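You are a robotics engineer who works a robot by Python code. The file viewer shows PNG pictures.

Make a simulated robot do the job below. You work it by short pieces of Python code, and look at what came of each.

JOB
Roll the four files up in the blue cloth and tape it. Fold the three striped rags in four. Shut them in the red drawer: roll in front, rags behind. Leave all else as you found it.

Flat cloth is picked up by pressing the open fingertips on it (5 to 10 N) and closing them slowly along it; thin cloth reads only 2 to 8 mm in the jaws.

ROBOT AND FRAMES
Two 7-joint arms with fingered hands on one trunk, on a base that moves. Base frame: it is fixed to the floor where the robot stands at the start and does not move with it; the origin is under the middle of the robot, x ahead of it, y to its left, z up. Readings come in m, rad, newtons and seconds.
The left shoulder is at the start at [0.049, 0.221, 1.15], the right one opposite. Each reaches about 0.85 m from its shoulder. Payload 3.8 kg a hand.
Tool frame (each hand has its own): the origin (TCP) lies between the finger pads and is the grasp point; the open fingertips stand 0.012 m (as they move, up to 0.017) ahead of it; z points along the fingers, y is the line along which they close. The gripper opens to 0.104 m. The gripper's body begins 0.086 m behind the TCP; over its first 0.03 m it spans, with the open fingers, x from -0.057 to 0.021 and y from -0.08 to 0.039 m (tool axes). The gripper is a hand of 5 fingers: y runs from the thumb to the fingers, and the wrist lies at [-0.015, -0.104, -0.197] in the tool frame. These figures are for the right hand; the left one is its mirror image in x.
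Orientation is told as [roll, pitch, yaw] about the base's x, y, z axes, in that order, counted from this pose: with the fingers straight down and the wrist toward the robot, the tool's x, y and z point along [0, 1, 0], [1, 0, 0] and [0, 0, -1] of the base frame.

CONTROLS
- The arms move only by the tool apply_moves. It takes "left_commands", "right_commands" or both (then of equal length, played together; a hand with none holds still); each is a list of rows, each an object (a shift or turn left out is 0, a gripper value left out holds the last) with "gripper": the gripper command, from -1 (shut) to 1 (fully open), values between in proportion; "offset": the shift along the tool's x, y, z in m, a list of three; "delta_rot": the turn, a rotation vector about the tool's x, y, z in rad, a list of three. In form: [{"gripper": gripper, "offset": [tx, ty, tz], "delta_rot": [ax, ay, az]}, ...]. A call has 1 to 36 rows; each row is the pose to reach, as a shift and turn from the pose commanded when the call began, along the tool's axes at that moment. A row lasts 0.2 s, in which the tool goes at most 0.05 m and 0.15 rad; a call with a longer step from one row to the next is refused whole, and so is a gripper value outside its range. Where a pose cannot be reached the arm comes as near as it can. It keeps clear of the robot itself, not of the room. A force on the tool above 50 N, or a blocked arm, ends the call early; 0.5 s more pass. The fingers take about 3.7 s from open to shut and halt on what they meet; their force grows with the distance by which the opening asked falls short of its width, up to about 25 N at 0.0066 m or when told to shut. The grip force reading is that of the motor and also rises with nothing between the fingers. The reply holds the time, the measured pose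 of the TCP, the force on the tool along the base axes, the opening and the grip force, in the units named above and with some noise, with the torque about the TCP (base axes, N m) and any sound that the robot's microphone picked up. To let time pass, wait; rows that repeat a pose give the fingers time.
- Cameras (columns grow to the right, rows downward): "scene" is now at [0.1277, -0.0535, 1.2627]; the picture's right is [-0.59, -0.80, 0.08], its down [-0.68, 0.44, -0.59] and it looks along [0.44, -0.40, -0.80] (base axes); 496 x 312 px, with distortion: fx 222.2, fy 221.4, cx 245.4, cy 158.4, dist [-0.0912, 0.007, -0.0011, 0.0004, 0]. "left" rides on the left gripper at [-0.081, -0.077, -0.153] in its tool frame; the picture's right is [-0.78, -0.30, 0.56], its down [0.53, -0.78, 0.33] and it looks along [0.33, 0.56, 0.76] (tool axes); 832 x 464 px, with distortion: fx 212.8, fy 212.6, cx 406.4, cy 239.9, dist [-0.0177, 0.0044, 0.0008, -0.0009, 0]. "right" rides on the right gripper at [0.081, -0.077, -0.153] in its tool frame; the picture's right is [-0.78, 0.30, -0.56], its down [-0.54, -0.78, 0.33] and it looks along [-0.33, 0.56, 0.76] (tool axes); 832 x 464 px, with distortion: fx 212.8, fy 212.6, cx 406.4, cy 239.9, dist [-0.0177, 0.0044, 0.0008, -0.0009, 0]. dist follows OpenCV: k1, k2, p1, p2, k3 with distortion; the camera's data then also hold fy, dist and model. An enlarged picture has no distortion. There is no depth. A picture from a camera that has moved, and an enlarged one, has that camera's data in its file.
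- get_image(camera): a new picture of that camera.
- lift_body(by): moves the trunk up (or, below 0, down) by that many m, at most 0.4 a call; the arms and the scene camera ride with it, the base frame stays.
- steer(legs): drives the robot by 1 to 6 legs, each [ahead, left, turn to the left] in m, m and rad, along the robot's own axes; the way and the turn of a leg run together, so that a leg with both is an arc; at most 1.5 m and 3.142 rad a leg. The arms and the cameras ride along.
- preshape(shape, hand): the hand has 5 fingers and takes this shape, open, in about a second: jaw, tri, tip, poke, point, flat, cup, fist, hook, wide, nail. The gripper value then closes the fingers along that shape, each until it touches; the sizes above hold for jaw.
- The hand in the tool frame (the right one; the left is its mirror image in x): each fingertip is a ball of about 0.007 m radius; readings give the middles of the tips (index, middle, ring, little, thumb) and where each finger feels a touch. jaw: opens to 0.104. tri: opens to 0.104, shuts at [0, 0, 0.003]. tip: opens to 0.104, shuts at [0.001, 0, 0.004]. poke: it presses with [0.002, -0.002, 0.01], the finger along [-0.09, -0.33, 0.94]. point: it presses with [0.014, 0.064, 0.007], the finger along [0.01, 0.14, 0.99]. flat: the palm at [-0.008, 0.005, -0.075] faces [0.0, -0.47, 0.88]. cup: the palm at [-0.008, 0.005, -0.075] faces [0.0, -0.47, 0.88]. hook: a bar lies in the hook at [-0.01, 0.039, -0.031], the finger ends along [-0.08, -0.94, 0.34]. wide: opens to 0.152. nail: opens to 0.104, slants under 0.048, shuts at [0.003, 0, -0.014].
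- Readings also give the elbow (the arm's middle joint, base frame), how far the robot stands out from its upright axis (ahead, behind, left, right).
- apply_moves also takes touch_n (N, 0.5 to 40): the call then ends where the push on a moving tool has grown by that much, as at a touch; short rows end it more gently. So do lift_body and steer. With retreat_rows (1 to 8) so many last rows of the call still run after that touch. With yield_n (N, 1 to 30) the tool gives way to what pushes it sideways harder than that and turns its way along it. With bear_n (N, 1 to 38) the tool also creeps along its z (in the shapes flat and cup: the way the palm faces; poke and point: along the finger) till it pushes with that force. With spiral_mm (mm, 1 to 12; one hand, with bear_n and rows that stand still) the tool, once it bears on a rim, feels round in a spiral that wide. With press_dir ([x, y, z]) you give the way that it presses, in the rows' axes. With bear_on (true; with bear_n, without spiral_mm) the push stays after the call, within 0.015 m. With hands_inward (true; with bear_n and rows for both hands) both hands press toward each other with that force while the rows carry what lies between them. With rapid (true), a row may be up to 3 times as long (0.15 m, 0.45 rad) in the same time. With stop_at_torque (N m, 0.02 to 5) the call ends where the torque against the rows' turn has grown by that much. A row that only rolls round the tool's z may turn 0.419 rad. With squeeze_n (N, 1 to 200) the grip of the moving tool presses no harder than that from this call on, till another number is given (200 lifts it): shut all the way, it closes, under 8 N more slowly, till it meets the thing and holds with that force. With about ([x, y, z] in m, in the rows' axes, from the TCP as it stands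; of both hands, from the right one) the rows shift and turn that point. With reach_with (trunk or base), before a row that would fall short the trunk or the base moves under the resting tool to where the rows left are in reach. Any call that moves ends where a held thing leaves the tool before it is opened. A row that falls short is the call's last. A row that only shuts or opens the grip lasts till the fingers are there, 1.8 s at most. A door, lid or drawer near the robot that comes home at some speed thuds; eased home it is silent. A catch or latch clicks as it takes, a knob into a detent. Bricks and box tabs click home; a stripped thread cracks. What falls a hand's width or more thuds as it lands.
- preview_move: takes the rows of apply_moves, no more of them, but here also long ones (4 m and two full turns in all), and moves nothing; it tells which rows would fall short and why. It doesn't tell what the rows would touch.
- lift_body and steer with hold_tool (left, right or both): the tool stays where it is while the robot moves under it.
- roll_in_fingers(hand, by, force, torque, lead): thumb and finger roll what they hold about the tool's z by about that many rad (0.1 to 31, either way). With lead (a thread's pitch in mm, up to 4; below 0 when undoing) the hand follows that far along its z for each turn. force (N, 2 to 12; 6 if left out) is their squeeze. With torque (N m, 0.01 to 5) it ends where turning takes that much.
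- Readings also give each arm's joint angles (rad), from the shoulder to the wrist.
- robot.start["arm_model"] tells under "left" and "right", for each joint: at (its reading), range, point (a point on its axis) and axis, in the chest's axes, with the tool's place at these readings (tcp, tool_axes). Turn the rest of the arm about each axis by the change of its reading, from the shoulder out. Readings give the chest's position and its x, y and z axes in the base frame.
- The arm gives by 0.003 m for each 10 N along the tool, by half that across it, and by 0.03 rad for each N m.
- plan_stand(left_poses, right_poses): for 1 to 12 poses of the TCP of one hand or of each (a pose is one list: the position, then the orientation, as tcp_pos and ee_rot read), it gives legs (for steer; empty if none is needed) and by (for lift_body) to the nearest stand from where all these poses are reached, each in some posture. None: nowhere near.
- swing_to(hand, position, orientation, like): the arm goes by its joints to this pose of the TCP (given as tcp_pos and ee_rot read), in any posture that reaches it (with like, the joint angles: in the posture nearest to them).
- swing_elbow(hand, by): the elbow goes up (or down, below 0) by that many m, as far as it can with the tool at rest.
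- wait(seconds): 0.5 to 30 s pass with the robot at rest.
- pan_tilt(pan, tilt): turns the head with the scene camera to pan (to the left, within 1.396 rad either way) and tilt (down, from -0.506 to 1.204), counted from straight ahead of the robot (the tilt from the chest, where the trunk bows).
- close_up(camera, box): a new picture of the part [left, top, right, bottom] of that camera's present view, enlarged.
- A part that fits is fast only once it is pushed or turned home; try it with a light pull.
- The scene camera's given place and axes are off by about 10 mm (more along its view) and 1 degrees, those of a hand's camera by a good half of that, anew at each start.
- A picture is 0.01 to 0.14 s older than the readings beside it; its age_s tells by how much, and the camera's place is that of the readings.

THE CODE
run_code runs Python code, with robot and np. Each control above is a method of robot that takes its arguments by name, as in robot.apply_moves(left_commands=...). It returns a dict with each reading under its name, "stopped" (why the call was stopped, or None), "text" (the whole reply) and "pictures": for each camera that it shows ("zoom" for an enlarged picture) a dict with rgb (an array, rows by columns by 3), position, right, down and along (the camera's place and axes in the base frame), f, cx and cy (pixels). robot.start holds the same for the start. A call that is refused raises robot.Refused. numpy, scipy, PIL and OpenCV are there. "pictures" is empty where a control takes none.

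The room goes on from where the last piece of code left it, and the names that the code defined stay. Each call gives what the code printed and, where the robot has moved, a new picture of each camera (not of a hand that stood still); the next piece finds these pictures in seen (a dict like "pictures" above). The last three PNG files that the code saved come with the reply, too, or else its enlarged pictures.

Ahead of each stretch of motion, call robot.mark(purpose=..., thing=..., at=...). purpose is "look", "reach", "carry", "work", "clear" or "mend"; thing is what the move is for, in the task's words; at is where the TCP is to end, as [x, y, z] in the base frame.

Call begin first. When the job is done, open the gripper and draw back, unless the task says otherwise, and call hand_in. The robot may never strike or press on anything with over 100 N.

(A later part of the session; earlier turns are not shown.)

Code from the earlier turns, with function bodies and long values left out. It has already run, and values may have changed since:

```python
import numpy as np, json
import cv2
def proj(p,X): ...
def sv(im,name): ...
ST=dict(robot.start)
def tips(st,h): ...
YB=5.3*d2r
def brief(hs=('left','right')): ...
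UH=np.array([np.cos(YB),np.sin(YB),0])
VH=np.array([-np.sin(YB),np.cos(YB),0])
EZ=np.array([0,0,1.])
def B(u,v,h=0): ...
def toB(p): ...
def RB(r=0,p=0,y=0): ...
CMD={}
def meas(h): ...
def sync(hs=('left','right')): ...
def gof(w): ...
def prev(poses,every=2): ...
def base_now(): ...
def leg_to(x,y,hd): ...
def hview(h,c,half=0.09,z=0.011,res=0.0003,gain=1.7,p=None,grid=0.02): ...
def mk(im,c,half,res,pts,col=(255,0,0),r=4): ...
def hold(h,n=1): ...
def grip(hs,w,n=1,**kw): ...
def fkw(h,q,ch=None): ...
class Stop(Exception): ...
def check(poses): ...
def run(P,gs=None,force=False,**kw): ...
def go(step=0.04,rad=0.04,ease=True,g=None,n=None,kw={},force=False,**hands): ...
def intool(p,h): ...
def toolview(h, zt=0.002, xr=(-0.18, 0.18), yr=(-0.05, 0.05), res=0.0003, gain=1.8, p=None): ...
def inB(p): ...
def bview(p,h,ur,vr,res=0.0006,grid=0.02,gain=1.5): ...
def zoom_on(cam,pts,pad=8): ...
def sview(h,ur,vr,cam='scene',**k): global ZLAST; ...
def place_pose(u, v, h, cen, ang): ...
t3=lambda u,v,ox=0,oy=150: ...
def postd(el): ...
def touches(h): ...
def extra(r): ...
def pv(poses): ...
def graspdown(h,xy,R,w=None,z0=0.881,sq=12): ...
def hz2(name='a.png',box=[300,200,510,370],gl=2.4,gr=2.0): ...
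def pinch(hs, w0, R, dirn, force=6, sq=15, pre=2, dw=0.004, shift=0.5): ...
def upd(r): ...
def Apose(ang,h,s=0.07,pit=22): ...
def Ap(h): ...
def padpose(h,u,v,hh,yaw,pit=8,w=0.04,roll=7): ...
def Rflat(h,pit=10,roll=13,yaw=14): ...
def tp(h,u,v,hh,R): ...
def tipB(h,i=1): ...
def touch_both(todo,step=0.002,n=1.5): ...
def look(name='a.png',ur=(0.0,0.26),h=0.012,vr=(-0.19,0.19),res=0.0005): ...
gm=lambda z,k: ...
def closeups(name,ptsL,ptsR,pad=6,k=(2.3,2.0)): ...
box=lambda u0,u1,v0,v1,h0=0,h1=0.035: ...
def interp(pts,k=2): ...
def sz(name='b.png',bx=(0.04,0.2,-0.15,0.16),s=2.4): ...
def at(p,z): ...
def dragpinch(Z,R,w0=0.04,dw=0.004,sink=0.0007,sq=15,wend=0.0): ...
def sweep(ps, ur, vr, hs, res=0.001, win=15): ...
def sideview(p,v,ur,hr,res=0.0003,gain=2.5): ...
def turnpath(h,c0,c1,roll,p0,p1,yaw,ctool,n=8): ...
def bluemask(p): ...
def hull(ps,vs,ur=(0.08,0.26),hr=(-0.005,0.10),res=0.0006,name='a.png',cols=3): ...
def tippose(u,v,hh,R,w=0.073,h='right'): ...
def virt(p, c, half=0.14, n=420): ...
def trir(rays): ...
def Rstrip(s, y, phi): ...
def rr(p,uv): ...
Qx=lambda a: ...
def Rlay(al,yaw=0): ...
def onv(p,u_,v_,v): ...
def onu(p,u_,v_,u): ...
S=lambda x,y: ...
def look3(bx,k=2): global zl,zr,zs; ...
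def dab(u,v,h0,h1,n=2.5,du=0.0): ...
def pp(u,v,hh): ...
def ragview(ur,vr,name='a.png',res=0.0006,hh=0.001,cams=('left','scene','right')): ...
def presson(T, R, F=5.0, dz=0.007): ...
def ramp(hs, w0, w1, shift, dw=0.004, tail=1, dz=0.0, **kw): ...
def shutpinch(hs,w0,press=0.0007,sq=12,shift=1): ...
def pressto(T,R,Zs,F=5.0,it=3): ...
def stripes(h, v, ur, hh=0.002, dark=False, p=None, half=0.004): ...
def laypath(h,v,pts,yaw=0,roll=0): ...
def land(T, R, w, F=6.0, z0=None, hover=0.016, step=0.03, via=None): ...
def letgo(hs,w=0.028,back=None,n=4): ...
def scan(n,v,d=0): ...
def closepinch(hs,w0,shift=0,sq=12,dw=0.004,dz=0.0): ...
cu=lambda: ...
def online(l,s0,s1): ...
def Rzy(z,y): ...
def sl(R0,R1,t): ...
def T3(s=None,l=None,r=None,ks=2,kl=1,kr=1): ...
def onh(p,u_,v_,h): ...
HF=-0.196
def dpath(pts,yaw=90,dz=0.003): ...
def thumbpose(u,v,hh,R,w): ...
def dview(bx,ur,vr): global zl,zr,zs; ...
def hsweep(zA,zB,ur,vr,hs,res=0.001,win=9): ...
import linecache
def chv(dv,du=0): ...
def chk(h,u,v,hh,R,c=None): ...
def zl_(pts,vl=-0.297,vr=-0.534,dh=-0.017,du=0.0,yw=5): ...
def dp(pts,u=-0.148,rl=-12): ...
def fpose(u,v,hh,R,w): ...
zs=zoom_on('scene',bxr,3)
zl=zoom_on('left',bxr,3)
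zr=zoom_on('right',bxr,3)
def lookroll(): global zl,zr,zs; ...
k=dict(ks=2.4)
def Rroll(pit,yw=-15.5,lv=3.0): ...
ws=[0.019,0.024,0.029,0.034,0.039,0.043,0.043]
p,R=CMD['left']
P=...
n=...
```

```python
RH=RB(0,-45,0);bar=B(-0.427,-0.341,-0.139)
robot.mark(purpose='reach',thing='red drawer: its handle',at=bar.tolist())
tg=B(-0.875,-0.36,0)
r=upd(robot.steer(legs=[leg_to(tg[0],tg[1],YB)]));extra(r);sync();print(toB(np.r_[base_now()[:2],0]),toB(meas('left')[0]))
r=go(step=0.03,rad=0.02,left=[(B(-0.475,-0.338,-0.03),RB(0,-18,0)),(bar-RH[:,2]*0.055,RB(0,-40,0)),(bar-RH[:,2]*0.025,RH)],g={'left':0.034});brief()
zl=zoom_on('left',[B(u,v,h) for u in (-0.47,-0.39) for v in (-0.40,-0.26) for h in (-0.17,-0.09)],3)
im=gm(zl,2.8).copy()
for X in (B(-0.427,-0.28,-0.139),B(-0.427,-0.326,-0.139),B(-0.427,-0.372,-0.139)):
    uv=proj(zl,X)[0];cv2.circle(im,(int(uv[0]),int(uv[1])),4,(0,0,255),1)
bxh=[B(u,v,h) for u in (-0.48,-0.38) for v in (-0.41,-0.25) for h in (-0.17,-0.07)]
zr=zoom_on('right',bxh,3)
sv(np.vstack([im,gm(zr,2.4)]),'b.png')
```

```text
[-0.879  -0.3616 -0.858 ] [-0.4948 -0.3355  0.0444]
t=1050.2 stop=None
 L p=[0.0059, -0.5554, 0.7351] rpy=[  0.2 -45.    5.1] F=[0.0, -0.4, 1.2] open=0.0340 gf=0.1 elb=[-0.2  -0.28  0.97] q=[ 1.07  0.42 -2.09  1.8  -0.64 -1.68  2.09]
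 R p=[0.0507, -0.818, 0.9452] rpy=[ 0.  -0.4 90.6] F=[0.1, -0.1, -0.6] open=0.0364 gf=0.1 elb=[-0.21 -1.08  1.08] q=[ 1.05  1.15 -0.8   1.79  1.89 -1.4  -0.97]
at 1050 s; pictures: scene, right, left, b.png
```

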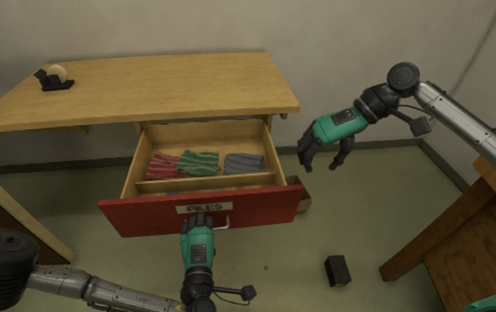

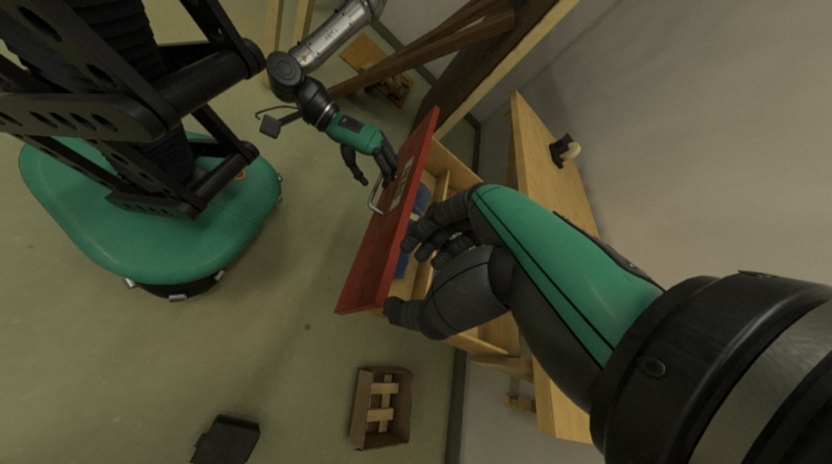

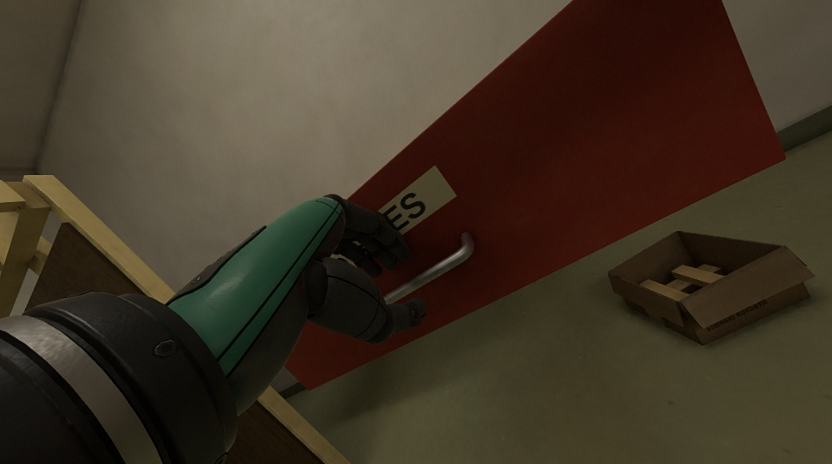

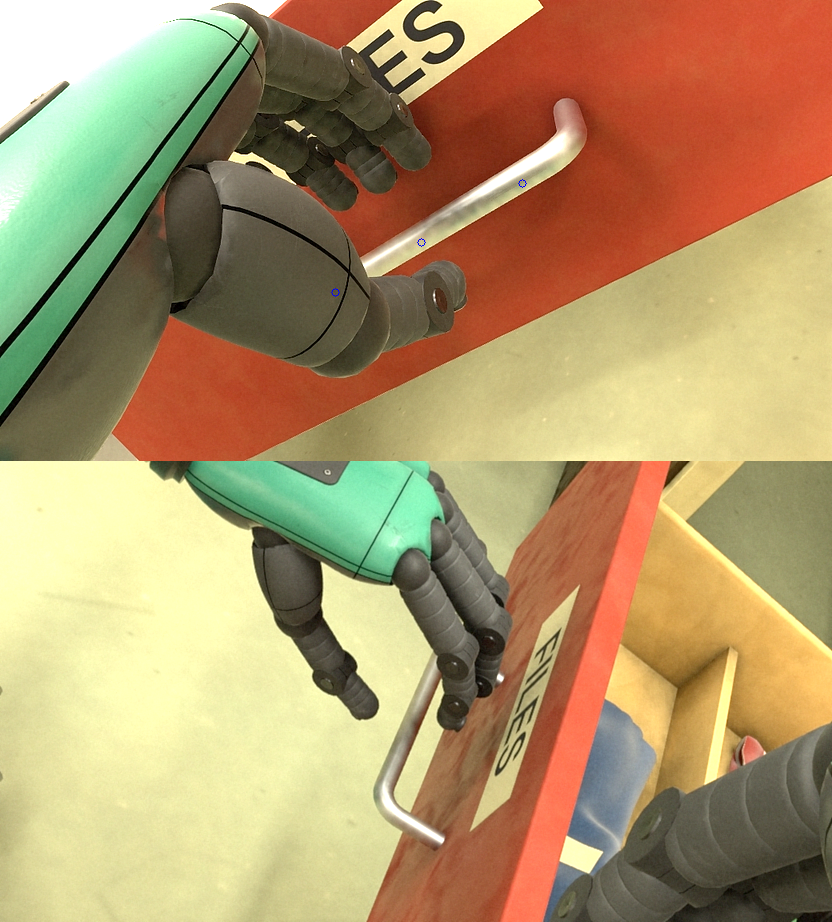

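```python
print('corner',T3(l=(570,150),r=(386,332)),'root',T3(l=(567,108),r=(440,381)))
bar=B(-0.4255,-0.341,-0.138);pg=bar+RH[:,2]*0.004+RH[:,1]*0.001
r=go(step=0.012,left=[(pg,RH)],g={'left':0.028})
r=grip('left',0.0,n=2,squeeze_n=22);brief(['left']);print(ST['left_touch'])
robot.mark(purpose='work',thing='red drawer: push it shut',at=B(-0.054,-0.341,-0.14).tolist())
r=go(step=0.012,ease=False,left=[(CMD['left'][0]+UH*0.05,RH)],kw=dict(touch_n=28));brief(['left']);print(toB(meas('left')[0]),ST['left_touch'])
zr=zoom_on('right',[B(u,v,h) for u in (-0.44,-0.30) for v in (-0.41,-0.25) for h in (-0.17,-0.05)],3);sv(gm(zr,2.4),'b.png')
```

```text
corner (array([-0.4286, -0.3897, -0.134 ]), [0.0039, 0.0039]) root (array([-0.3938, -0.395 , -0.1333]), [0.0013, 0.0013])
  > left_mean force: [-2.21, -0.71, 1.35]
  > right_mean force: [0.27, -0.09, -0.66]
t=1053.4 stop=None
 L p=[0.0283, -0.5537, 0.7143] rpy=[  0.3 -45.1   4.7] F=[-2.4, -1.6, -1.0] open=0.0000 gf=21.5 elb=[-0.19 -0.29  0.97] q=[ 1.06  0.39 -2.09  1.68 -0.63 -1.61  2.14]
[None, None, None, [0.0433, 0.002, -0.0135], None]
  off left [-0.0038  0.0011 -0.0047] 0.008
t=1055.9 stop=None
 L p=[0.0728, -0.5494, 0.7132] rpy=[  0.3 -45.    4.7] F=[-12.4, -1.4, -0.6] open=0.0000 gf=21.5 elb=[-0.18 -0.29  0.98] q=[ 1.09  0.37 -2.05  1.57 -0.59 -1.49  2.16]
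[-0.3757 -0.3396 -0.1448] [None, None, None, [0.043, -0.0001, -0.016], [0.0001, -0.0086, -0.0182]]
at 1056 s; pictures: scene, left, b.png
```

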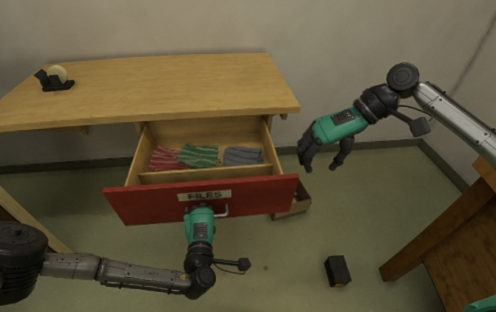

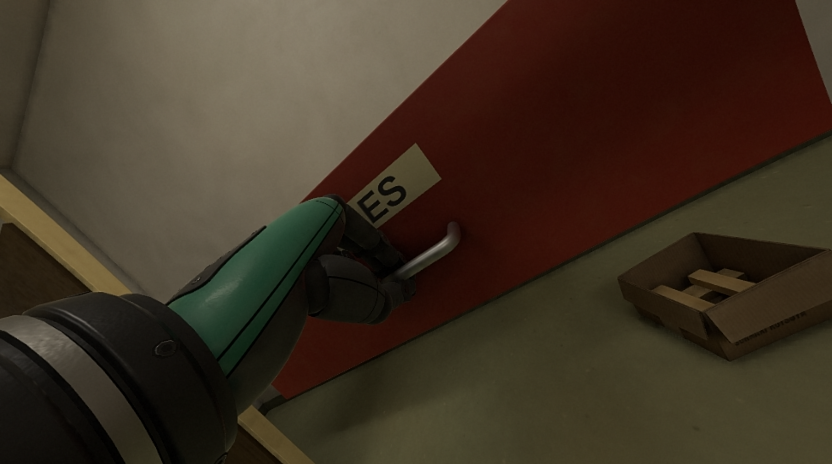

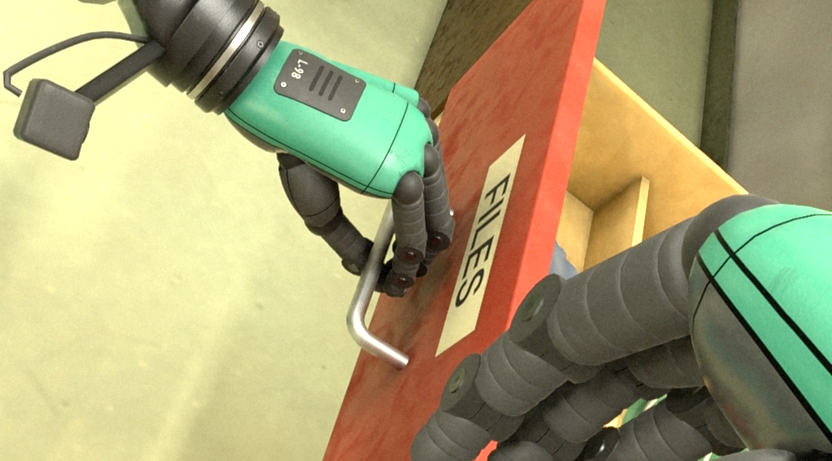

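```python
b=base_now();tg=b[:2]+UH[:2]*0.16
r=upd(robot.steer(legs=[leg_to(tg[0],tg[1],b[2])],touch_n=15));extra(r);sync();brief(['left']);print(toB(np.r_[base_now()[:2],0]),toB(meas('left')[0]))
if not r['stopped']:
    c=toB(meas('left')[0])
    r=go(step=0.016,left=[(B(-0.082,c[1],-0.1425),RH)]);brief(['left']);print(toB(meas('left')[0]),ST['left_touch'])
zr=zoom_on('right',[B(u,v,h) for u in (-0.12,0.0) for v in (-0.6,-0.1) for h in (-0.2,0.0)],3);sv(gm(zr,2.4),'b.png')
```

```text
t=1061.9 stop=None
 L p=[0.2345, -0.5347, 0.7102] rpy=[  0.3 -45.2   4.9] F=[-8.5, -1.0, -6.4] open=0.0000 gf=21.7 elb=[-0.03 -0.28  0.98] q=[ 1.09  0.36 -2.05  1.55 -0.59 -1.49  2.16]
[-0.7189 -0.3639 -0.858 ] [-0.2133 -0.3398 -0.1478]
  off left [-0.0046  0.0005 -0.0065] 0.01
t=1064.3 stop=None
 L p=[0.3606, -0.5221, 0.709] rpy=[  0.5 -45.3   4.6] F=[-12.4, 1.3, -7.1] open=0.0000 gf=21.9 elb=[-0.   -0.32  0.99] q=[ 1.14  0.21 -1.97  1.1  -0.53 -1.14  2.25]
[-0.0866 -0.339  -0.149 ] [None, [0.0106, 0.018, -0.0027], None, None, [0.0005, -0.0112, -0.024]]
at 1064 s; pictures: scene, right, left, b.png
```

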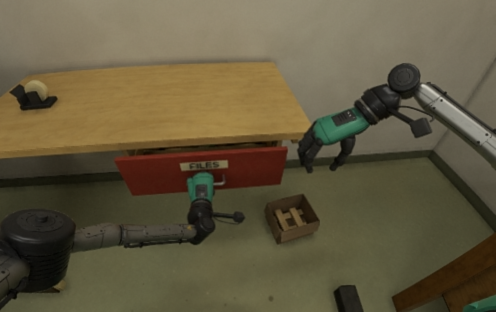

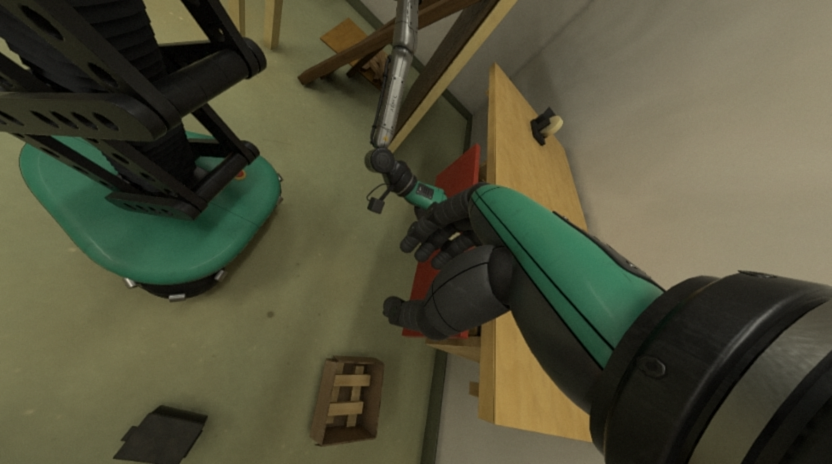

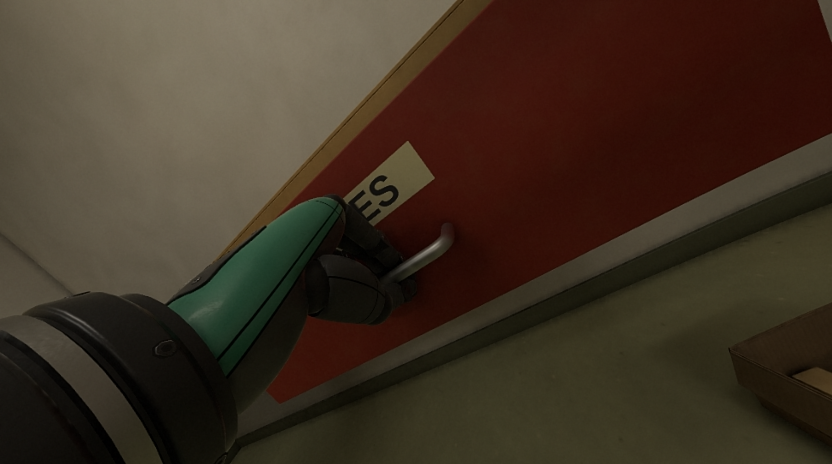

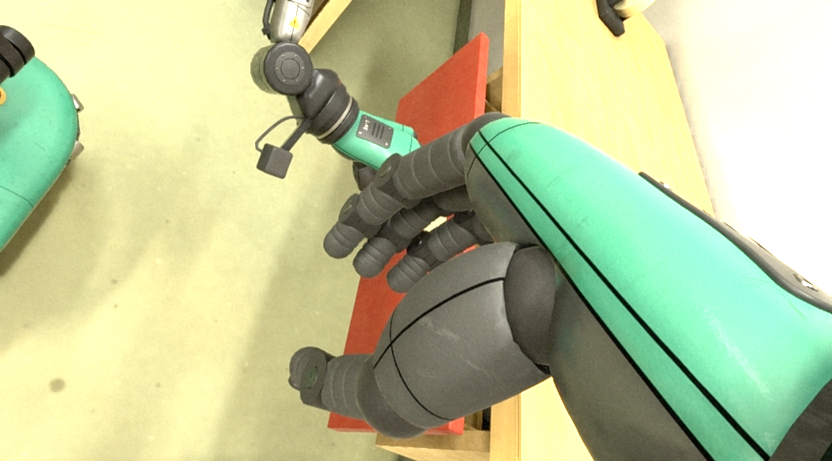

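```python
c=toB(meas('left')[0])
r=go(step=0.003,ease=False,left=[(B(-0.025,c[1],-0.143),RH)],kw=dict(touch_n=11));brief(['left']);print(toB(meas('left')[0]),ST['left_touch'])
print([l for l in r['text'].split('\n') if 'sound' in l.lower() or 'click' in l.lower() or 'thud' in l.lower()])
bxd=[B(u,v,h) for u in (-0.10,0.0) for v in (-0.62,-0.04) for h in (-0.22,0.0)]
zr=zoom_on('right',bxd,3);zs=zoom_on('scene',bxd,3);sv(gm(zr,2.4),'b.png');sv(cv2.resize(gm(zs,2.2),None,fx=2.4,fy=2.4,interpolation=cv2.INTER_CUBIC),'a.png')
```

```text
> heard: thud
  > stopped in row 19 (left hand): the force on the tool changed by as much as was asked; the commanded pose now lies on the row's line, as far along as the tool got
t=1068.7 stop=stopped in row 19 (left hand): the force on the tool changed by as much as was asked; the commanded pose now lies on the row's line, as far along as the tool got
 L p=[0.4069, -0.5175, 0.7087] rpy=[  0.  -45.8   5.2] F=[-7.7, 0.6, 0.5] open=0.0000 gf=21.5 elb=[-0.   -0.36  0.98] q=[ 1.12  0.09 -1.93  0.82 -0.56 -0.98  2.31]
[-0.0401 -0.3386 -0.1493] [None, [0.0109, 0.0183, -0.0037], None, None, [-0.0002, -0.011, -0.0242]]
['heard: thud']
at 1069 s; pictures: scene, left, b.png, a.png
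```

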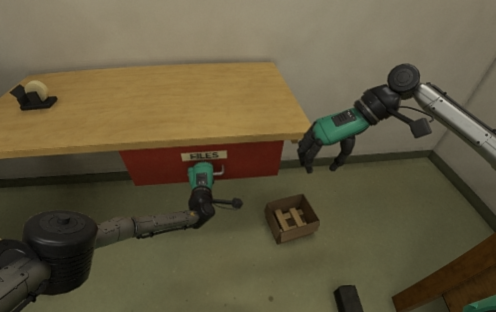

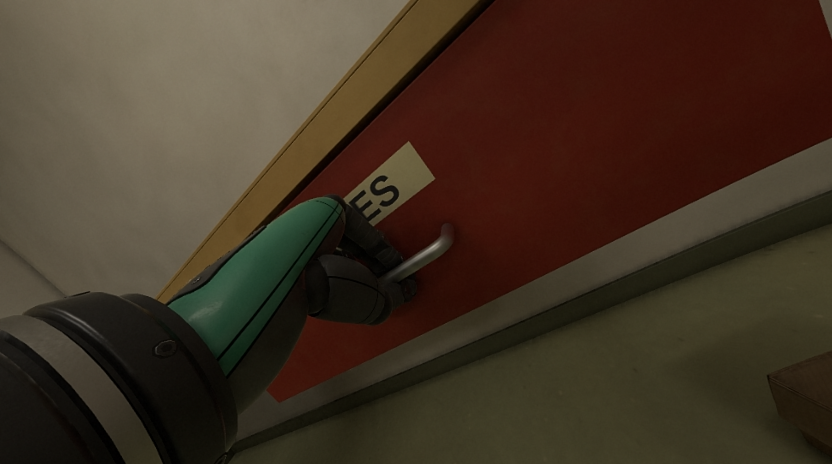

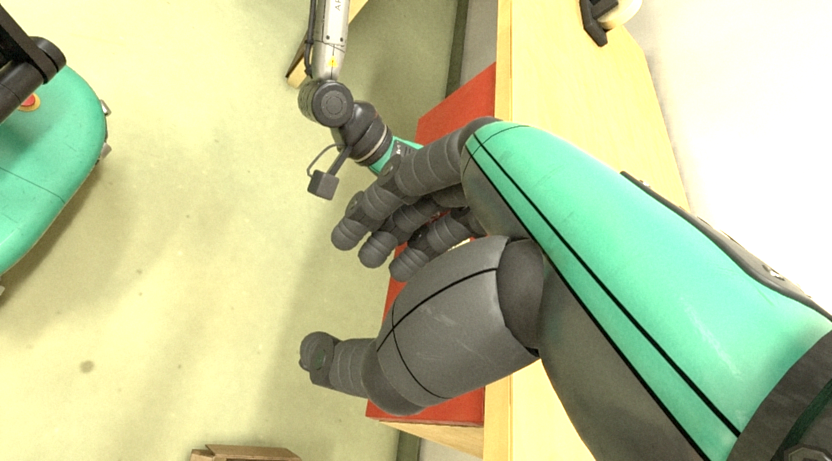

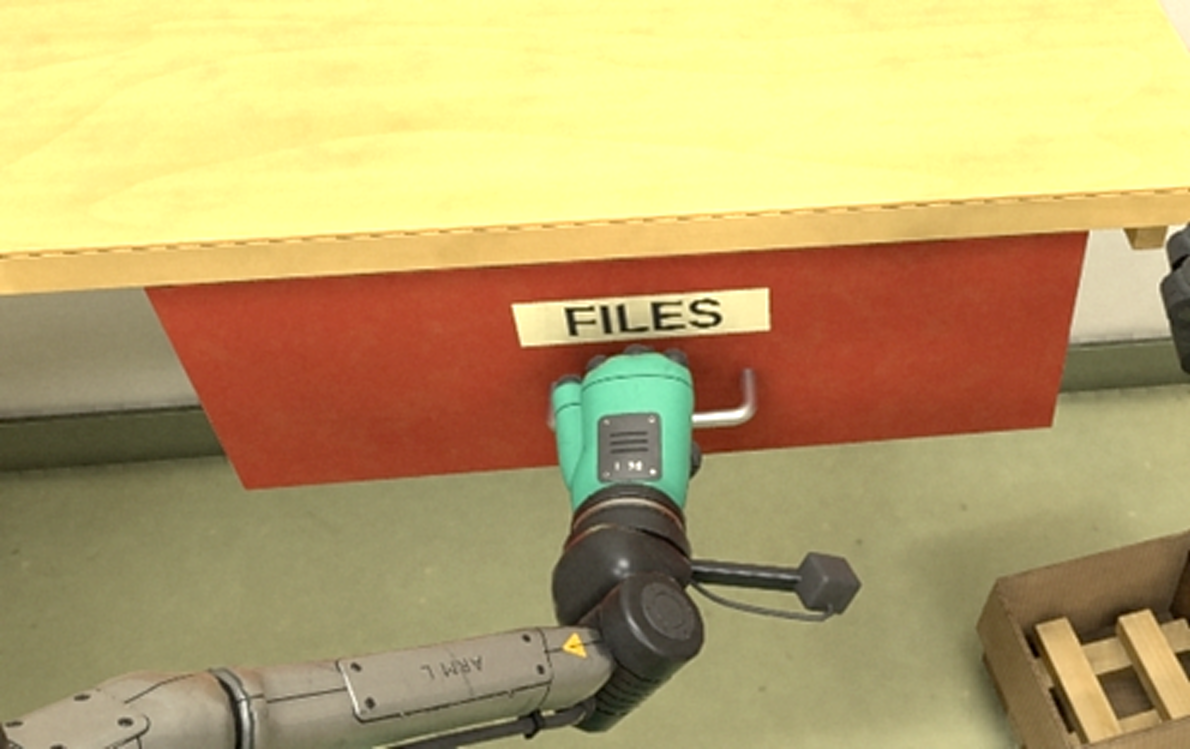

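```python
robot.mark(purpose='clear',thing='red drawer: let go of the handle',at=B(-0.25,-0.27,0.03).tolist())
p=meas('left')[0];R=RH;CMD['left']=(p,R)
P=[(p-R[:,1]*0.002*k-R[:,2]*0.0012*k,R) for k in (1,2,3,3.5,3.5,3.5,3.5)]
r=run({'left':P},{'left':[gof(w) for w in (0.012,0.02,0.028,0.034,0.034,0.034,0.034)]});brief(['left']);print(ST['left_touch'])
p=CMD['left'][0]
r=go(step=0.01,ease=False,left=[(p-R[:,2]*0.04,R)],kw=dict(touch_n=6));brief(['left']);print(ST['left_touch'])
if not r['stopped']:
    pR,RR=CMD['right']
    r=go(step=0.03,rad=0.02,left=[(p-R[:,2]*0.11,RB(0,-40,0)),(B(-0.24,-0.24,0.05),RB(0,-18,-5))],right=[(pR+EZ*0.01-VH*0.01,RR)],g={'left':0.085,'right':0.085});brief()
bxd=[B(u,v,h) for u in (-0.10,0.0) for v in (-0.62,-0.04) for h in (-0.22,0.0)]
zr=zoom_on('right',bxd,3);zs=zoom_on('scene',bxd,3);zl=zoom_on('left',bxd,3);sv(np.vstack([gm(zl,2.6),gm(zr,2.4)]),'b.png');sv(cv2.resize(gm(zs,2.2),None,fx=2.4,fy=2.4,interpolation=cv2.INTER_CUBIC),'a.png')
```

```text
> left_mean force: [-18.38, -1.65, -5.91]
  > right_mean force: [0.1, -0.28, -0.64]
  off left [-0.0061 -0.0037 -0.0012] 0.011
t=1070.6 stop=None
 L p=[0.3929, -0.5219, 0.7055] rpy=[ -0.5 -45.5   5.6] F=[-21.6, -1.2, -6.7] open=0.0340 gf=0.0 elb=[-0.   -0.35  0.98] q=[ 1.11  0.12 -1.93  0.88 -0.56 -1.02  2.29]
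[[-0.0061, 0.029, 0.0087], [0.0107, 0.0402, -0.0017], None, None, None]
  off left [0.008  0.0034 0.0028] 0.006
t=1072.7 stop=None
 L p=[0.3727, -0.5211, 0.7366] rpy=[  0.  -45.3   5.3] F=[0.0, -0.4, 1.2] open=0.0348 gf=0.1 elb=[ 0.   -0.31  1.  ] q=[ 1.18  0.25 -1.92  1.17 -0.5  -1.13  2.18]
None
t=1076.1 stop=None
 L p=[0.197, -0.4376, 0.9081] rpy=[  0.1 -18.5   0.2] F=[-0.3, -0.4, 1.2] open=0.0860 gf=0.2 elb=[-0.09 -0.13  1.12] q=[ 1.58  1.04 -1.77  2.36  0.32 -1.22  1.53]
 R p=[0.2117, -0.8132, 0.9544] rpy=[ 0.  -0.3 90.6] F=[0.1, -0.1, -0.7] open=0.0842 gf=0.0 elb=[-0.06 -1.07  1.09] q=[ 1.06  1.17 -0.79  1.77  1.91 -1.42 -0.99]
at 1076 s; pictures: scene, right, left, b.png, a.png
```

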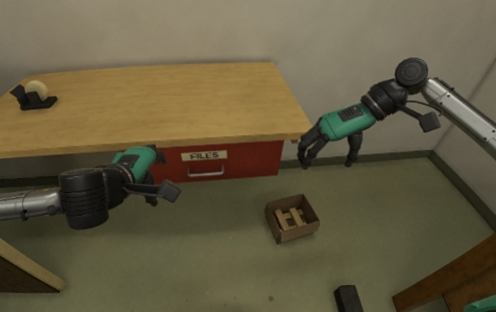

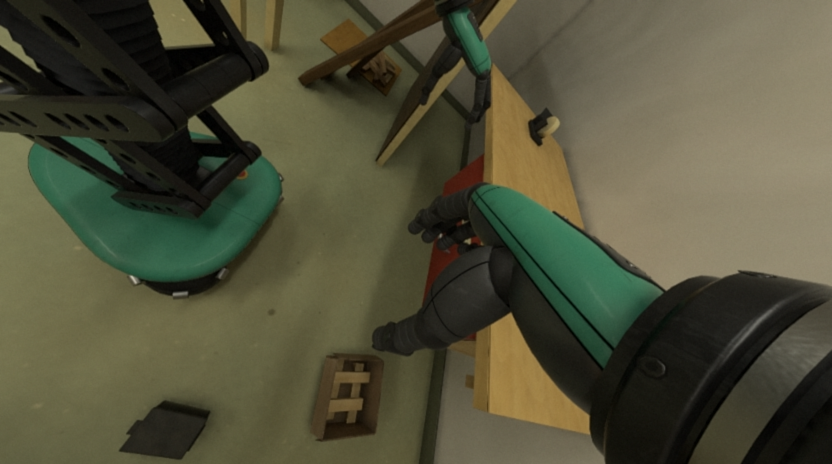

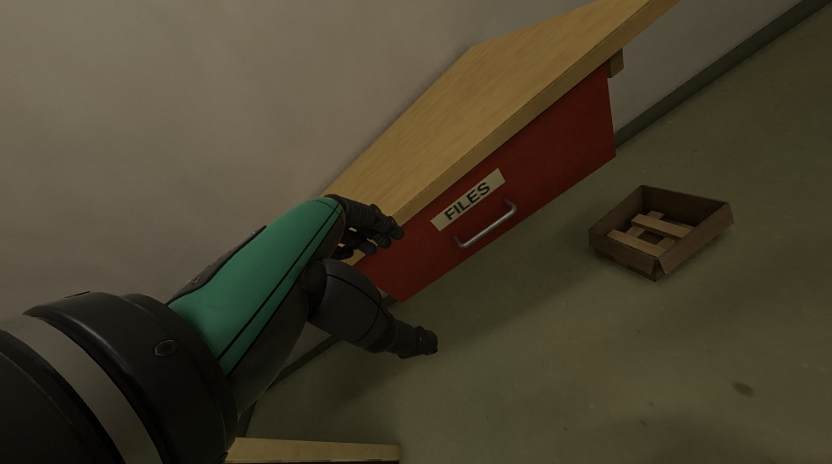

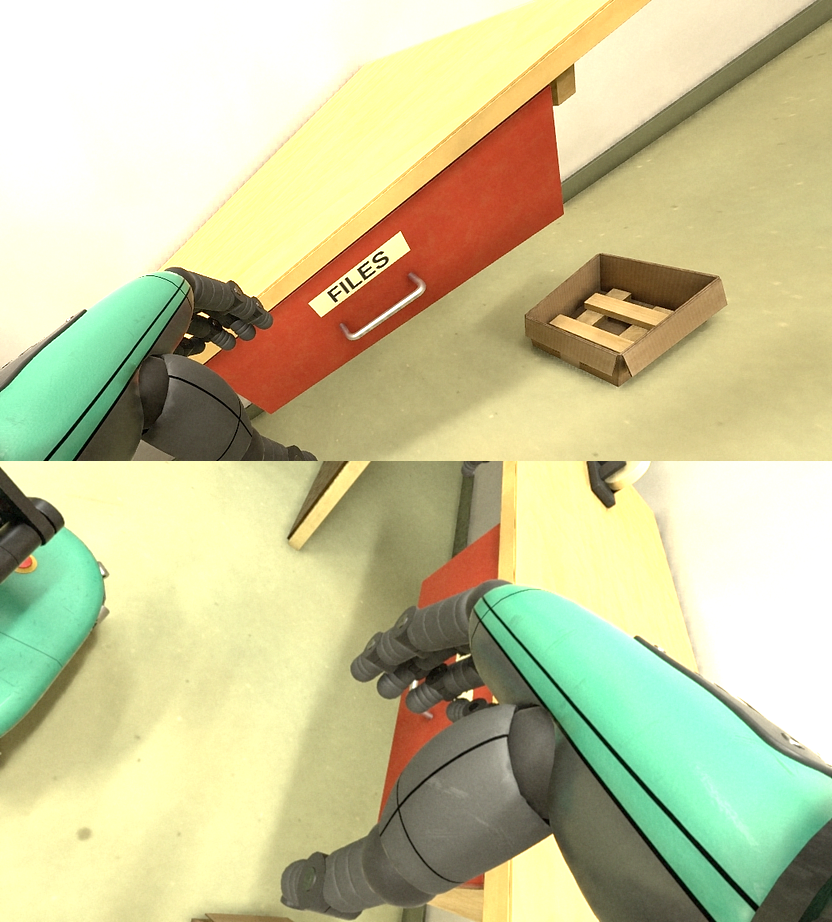

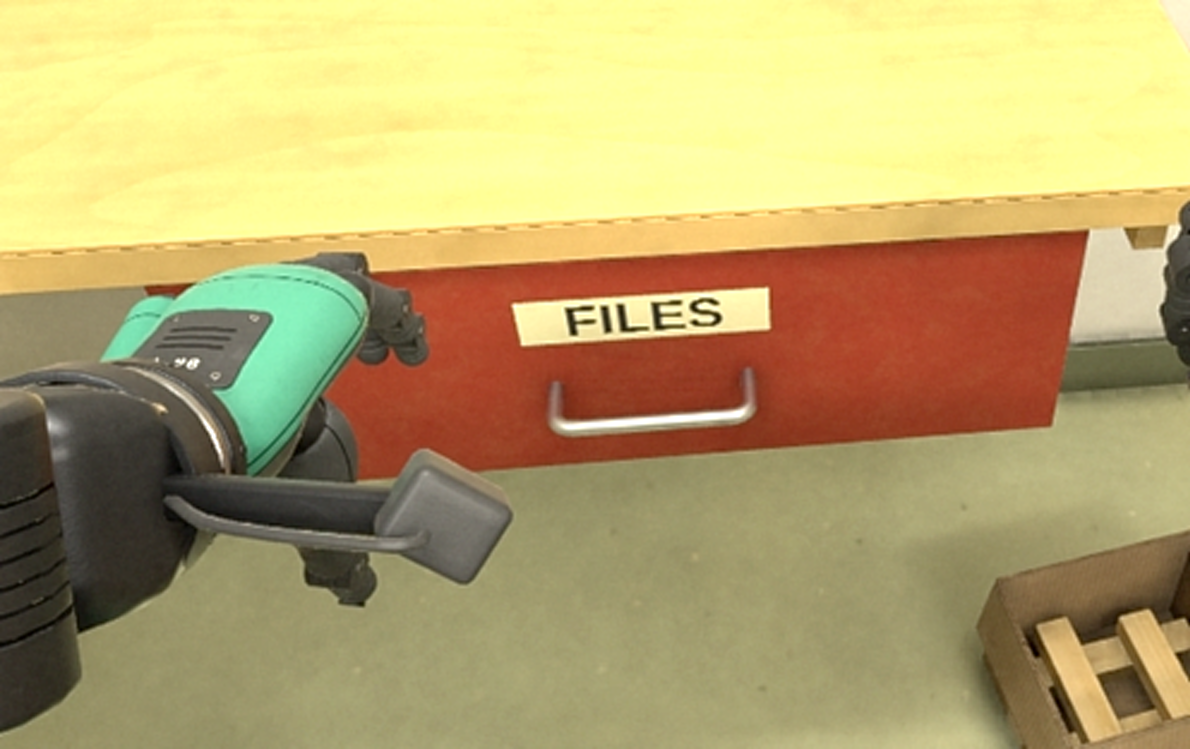

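```python
k=dict(ks=2.4)
print('handle roots',T3(s=(748,372),l=(412,277),**k),T3(s=(556,386),l=(344,327),**k))
print('face lower right',T3(s=(1052,427),l=(563,213),**k))
bb=[B(u,v,h) for u in (0.18,0.30) for v in (0.24,0.45) for h in (0,0.09)]
z=zoom_on('scene',bb,3);im=gm(z,2.0).copy()
for u in(0.207,0.277):
    for v in(0.27,0.42):
        uv=proj(z,B(u,v,0))[0];cv2.circle(im,(int(uv[0]),int(uv[1])),3,(0,0,255),1)
sv(cv2.resize(im,None,fx=2,fy=2),'a.png')
```

```text
handle roots (array([-0.0195, -0.3906, -0.1425]), [0.0019, 0.0019]) (array([-0.0054, -0.2663, -0.1584]), [0.0018, 0.0018])
face lower right (array([-0.0223, -0.5991, -0.2093]), [0.0007, 0.0007])
at 1076 s; pictures: a.png
```

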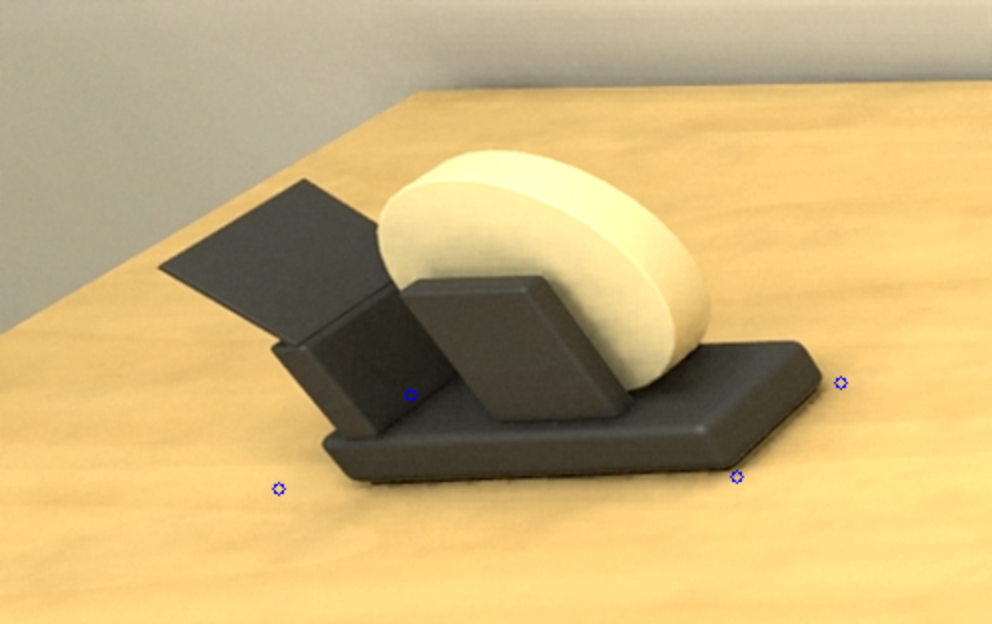

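Request:
hand_in()

```text
Handed in.
```

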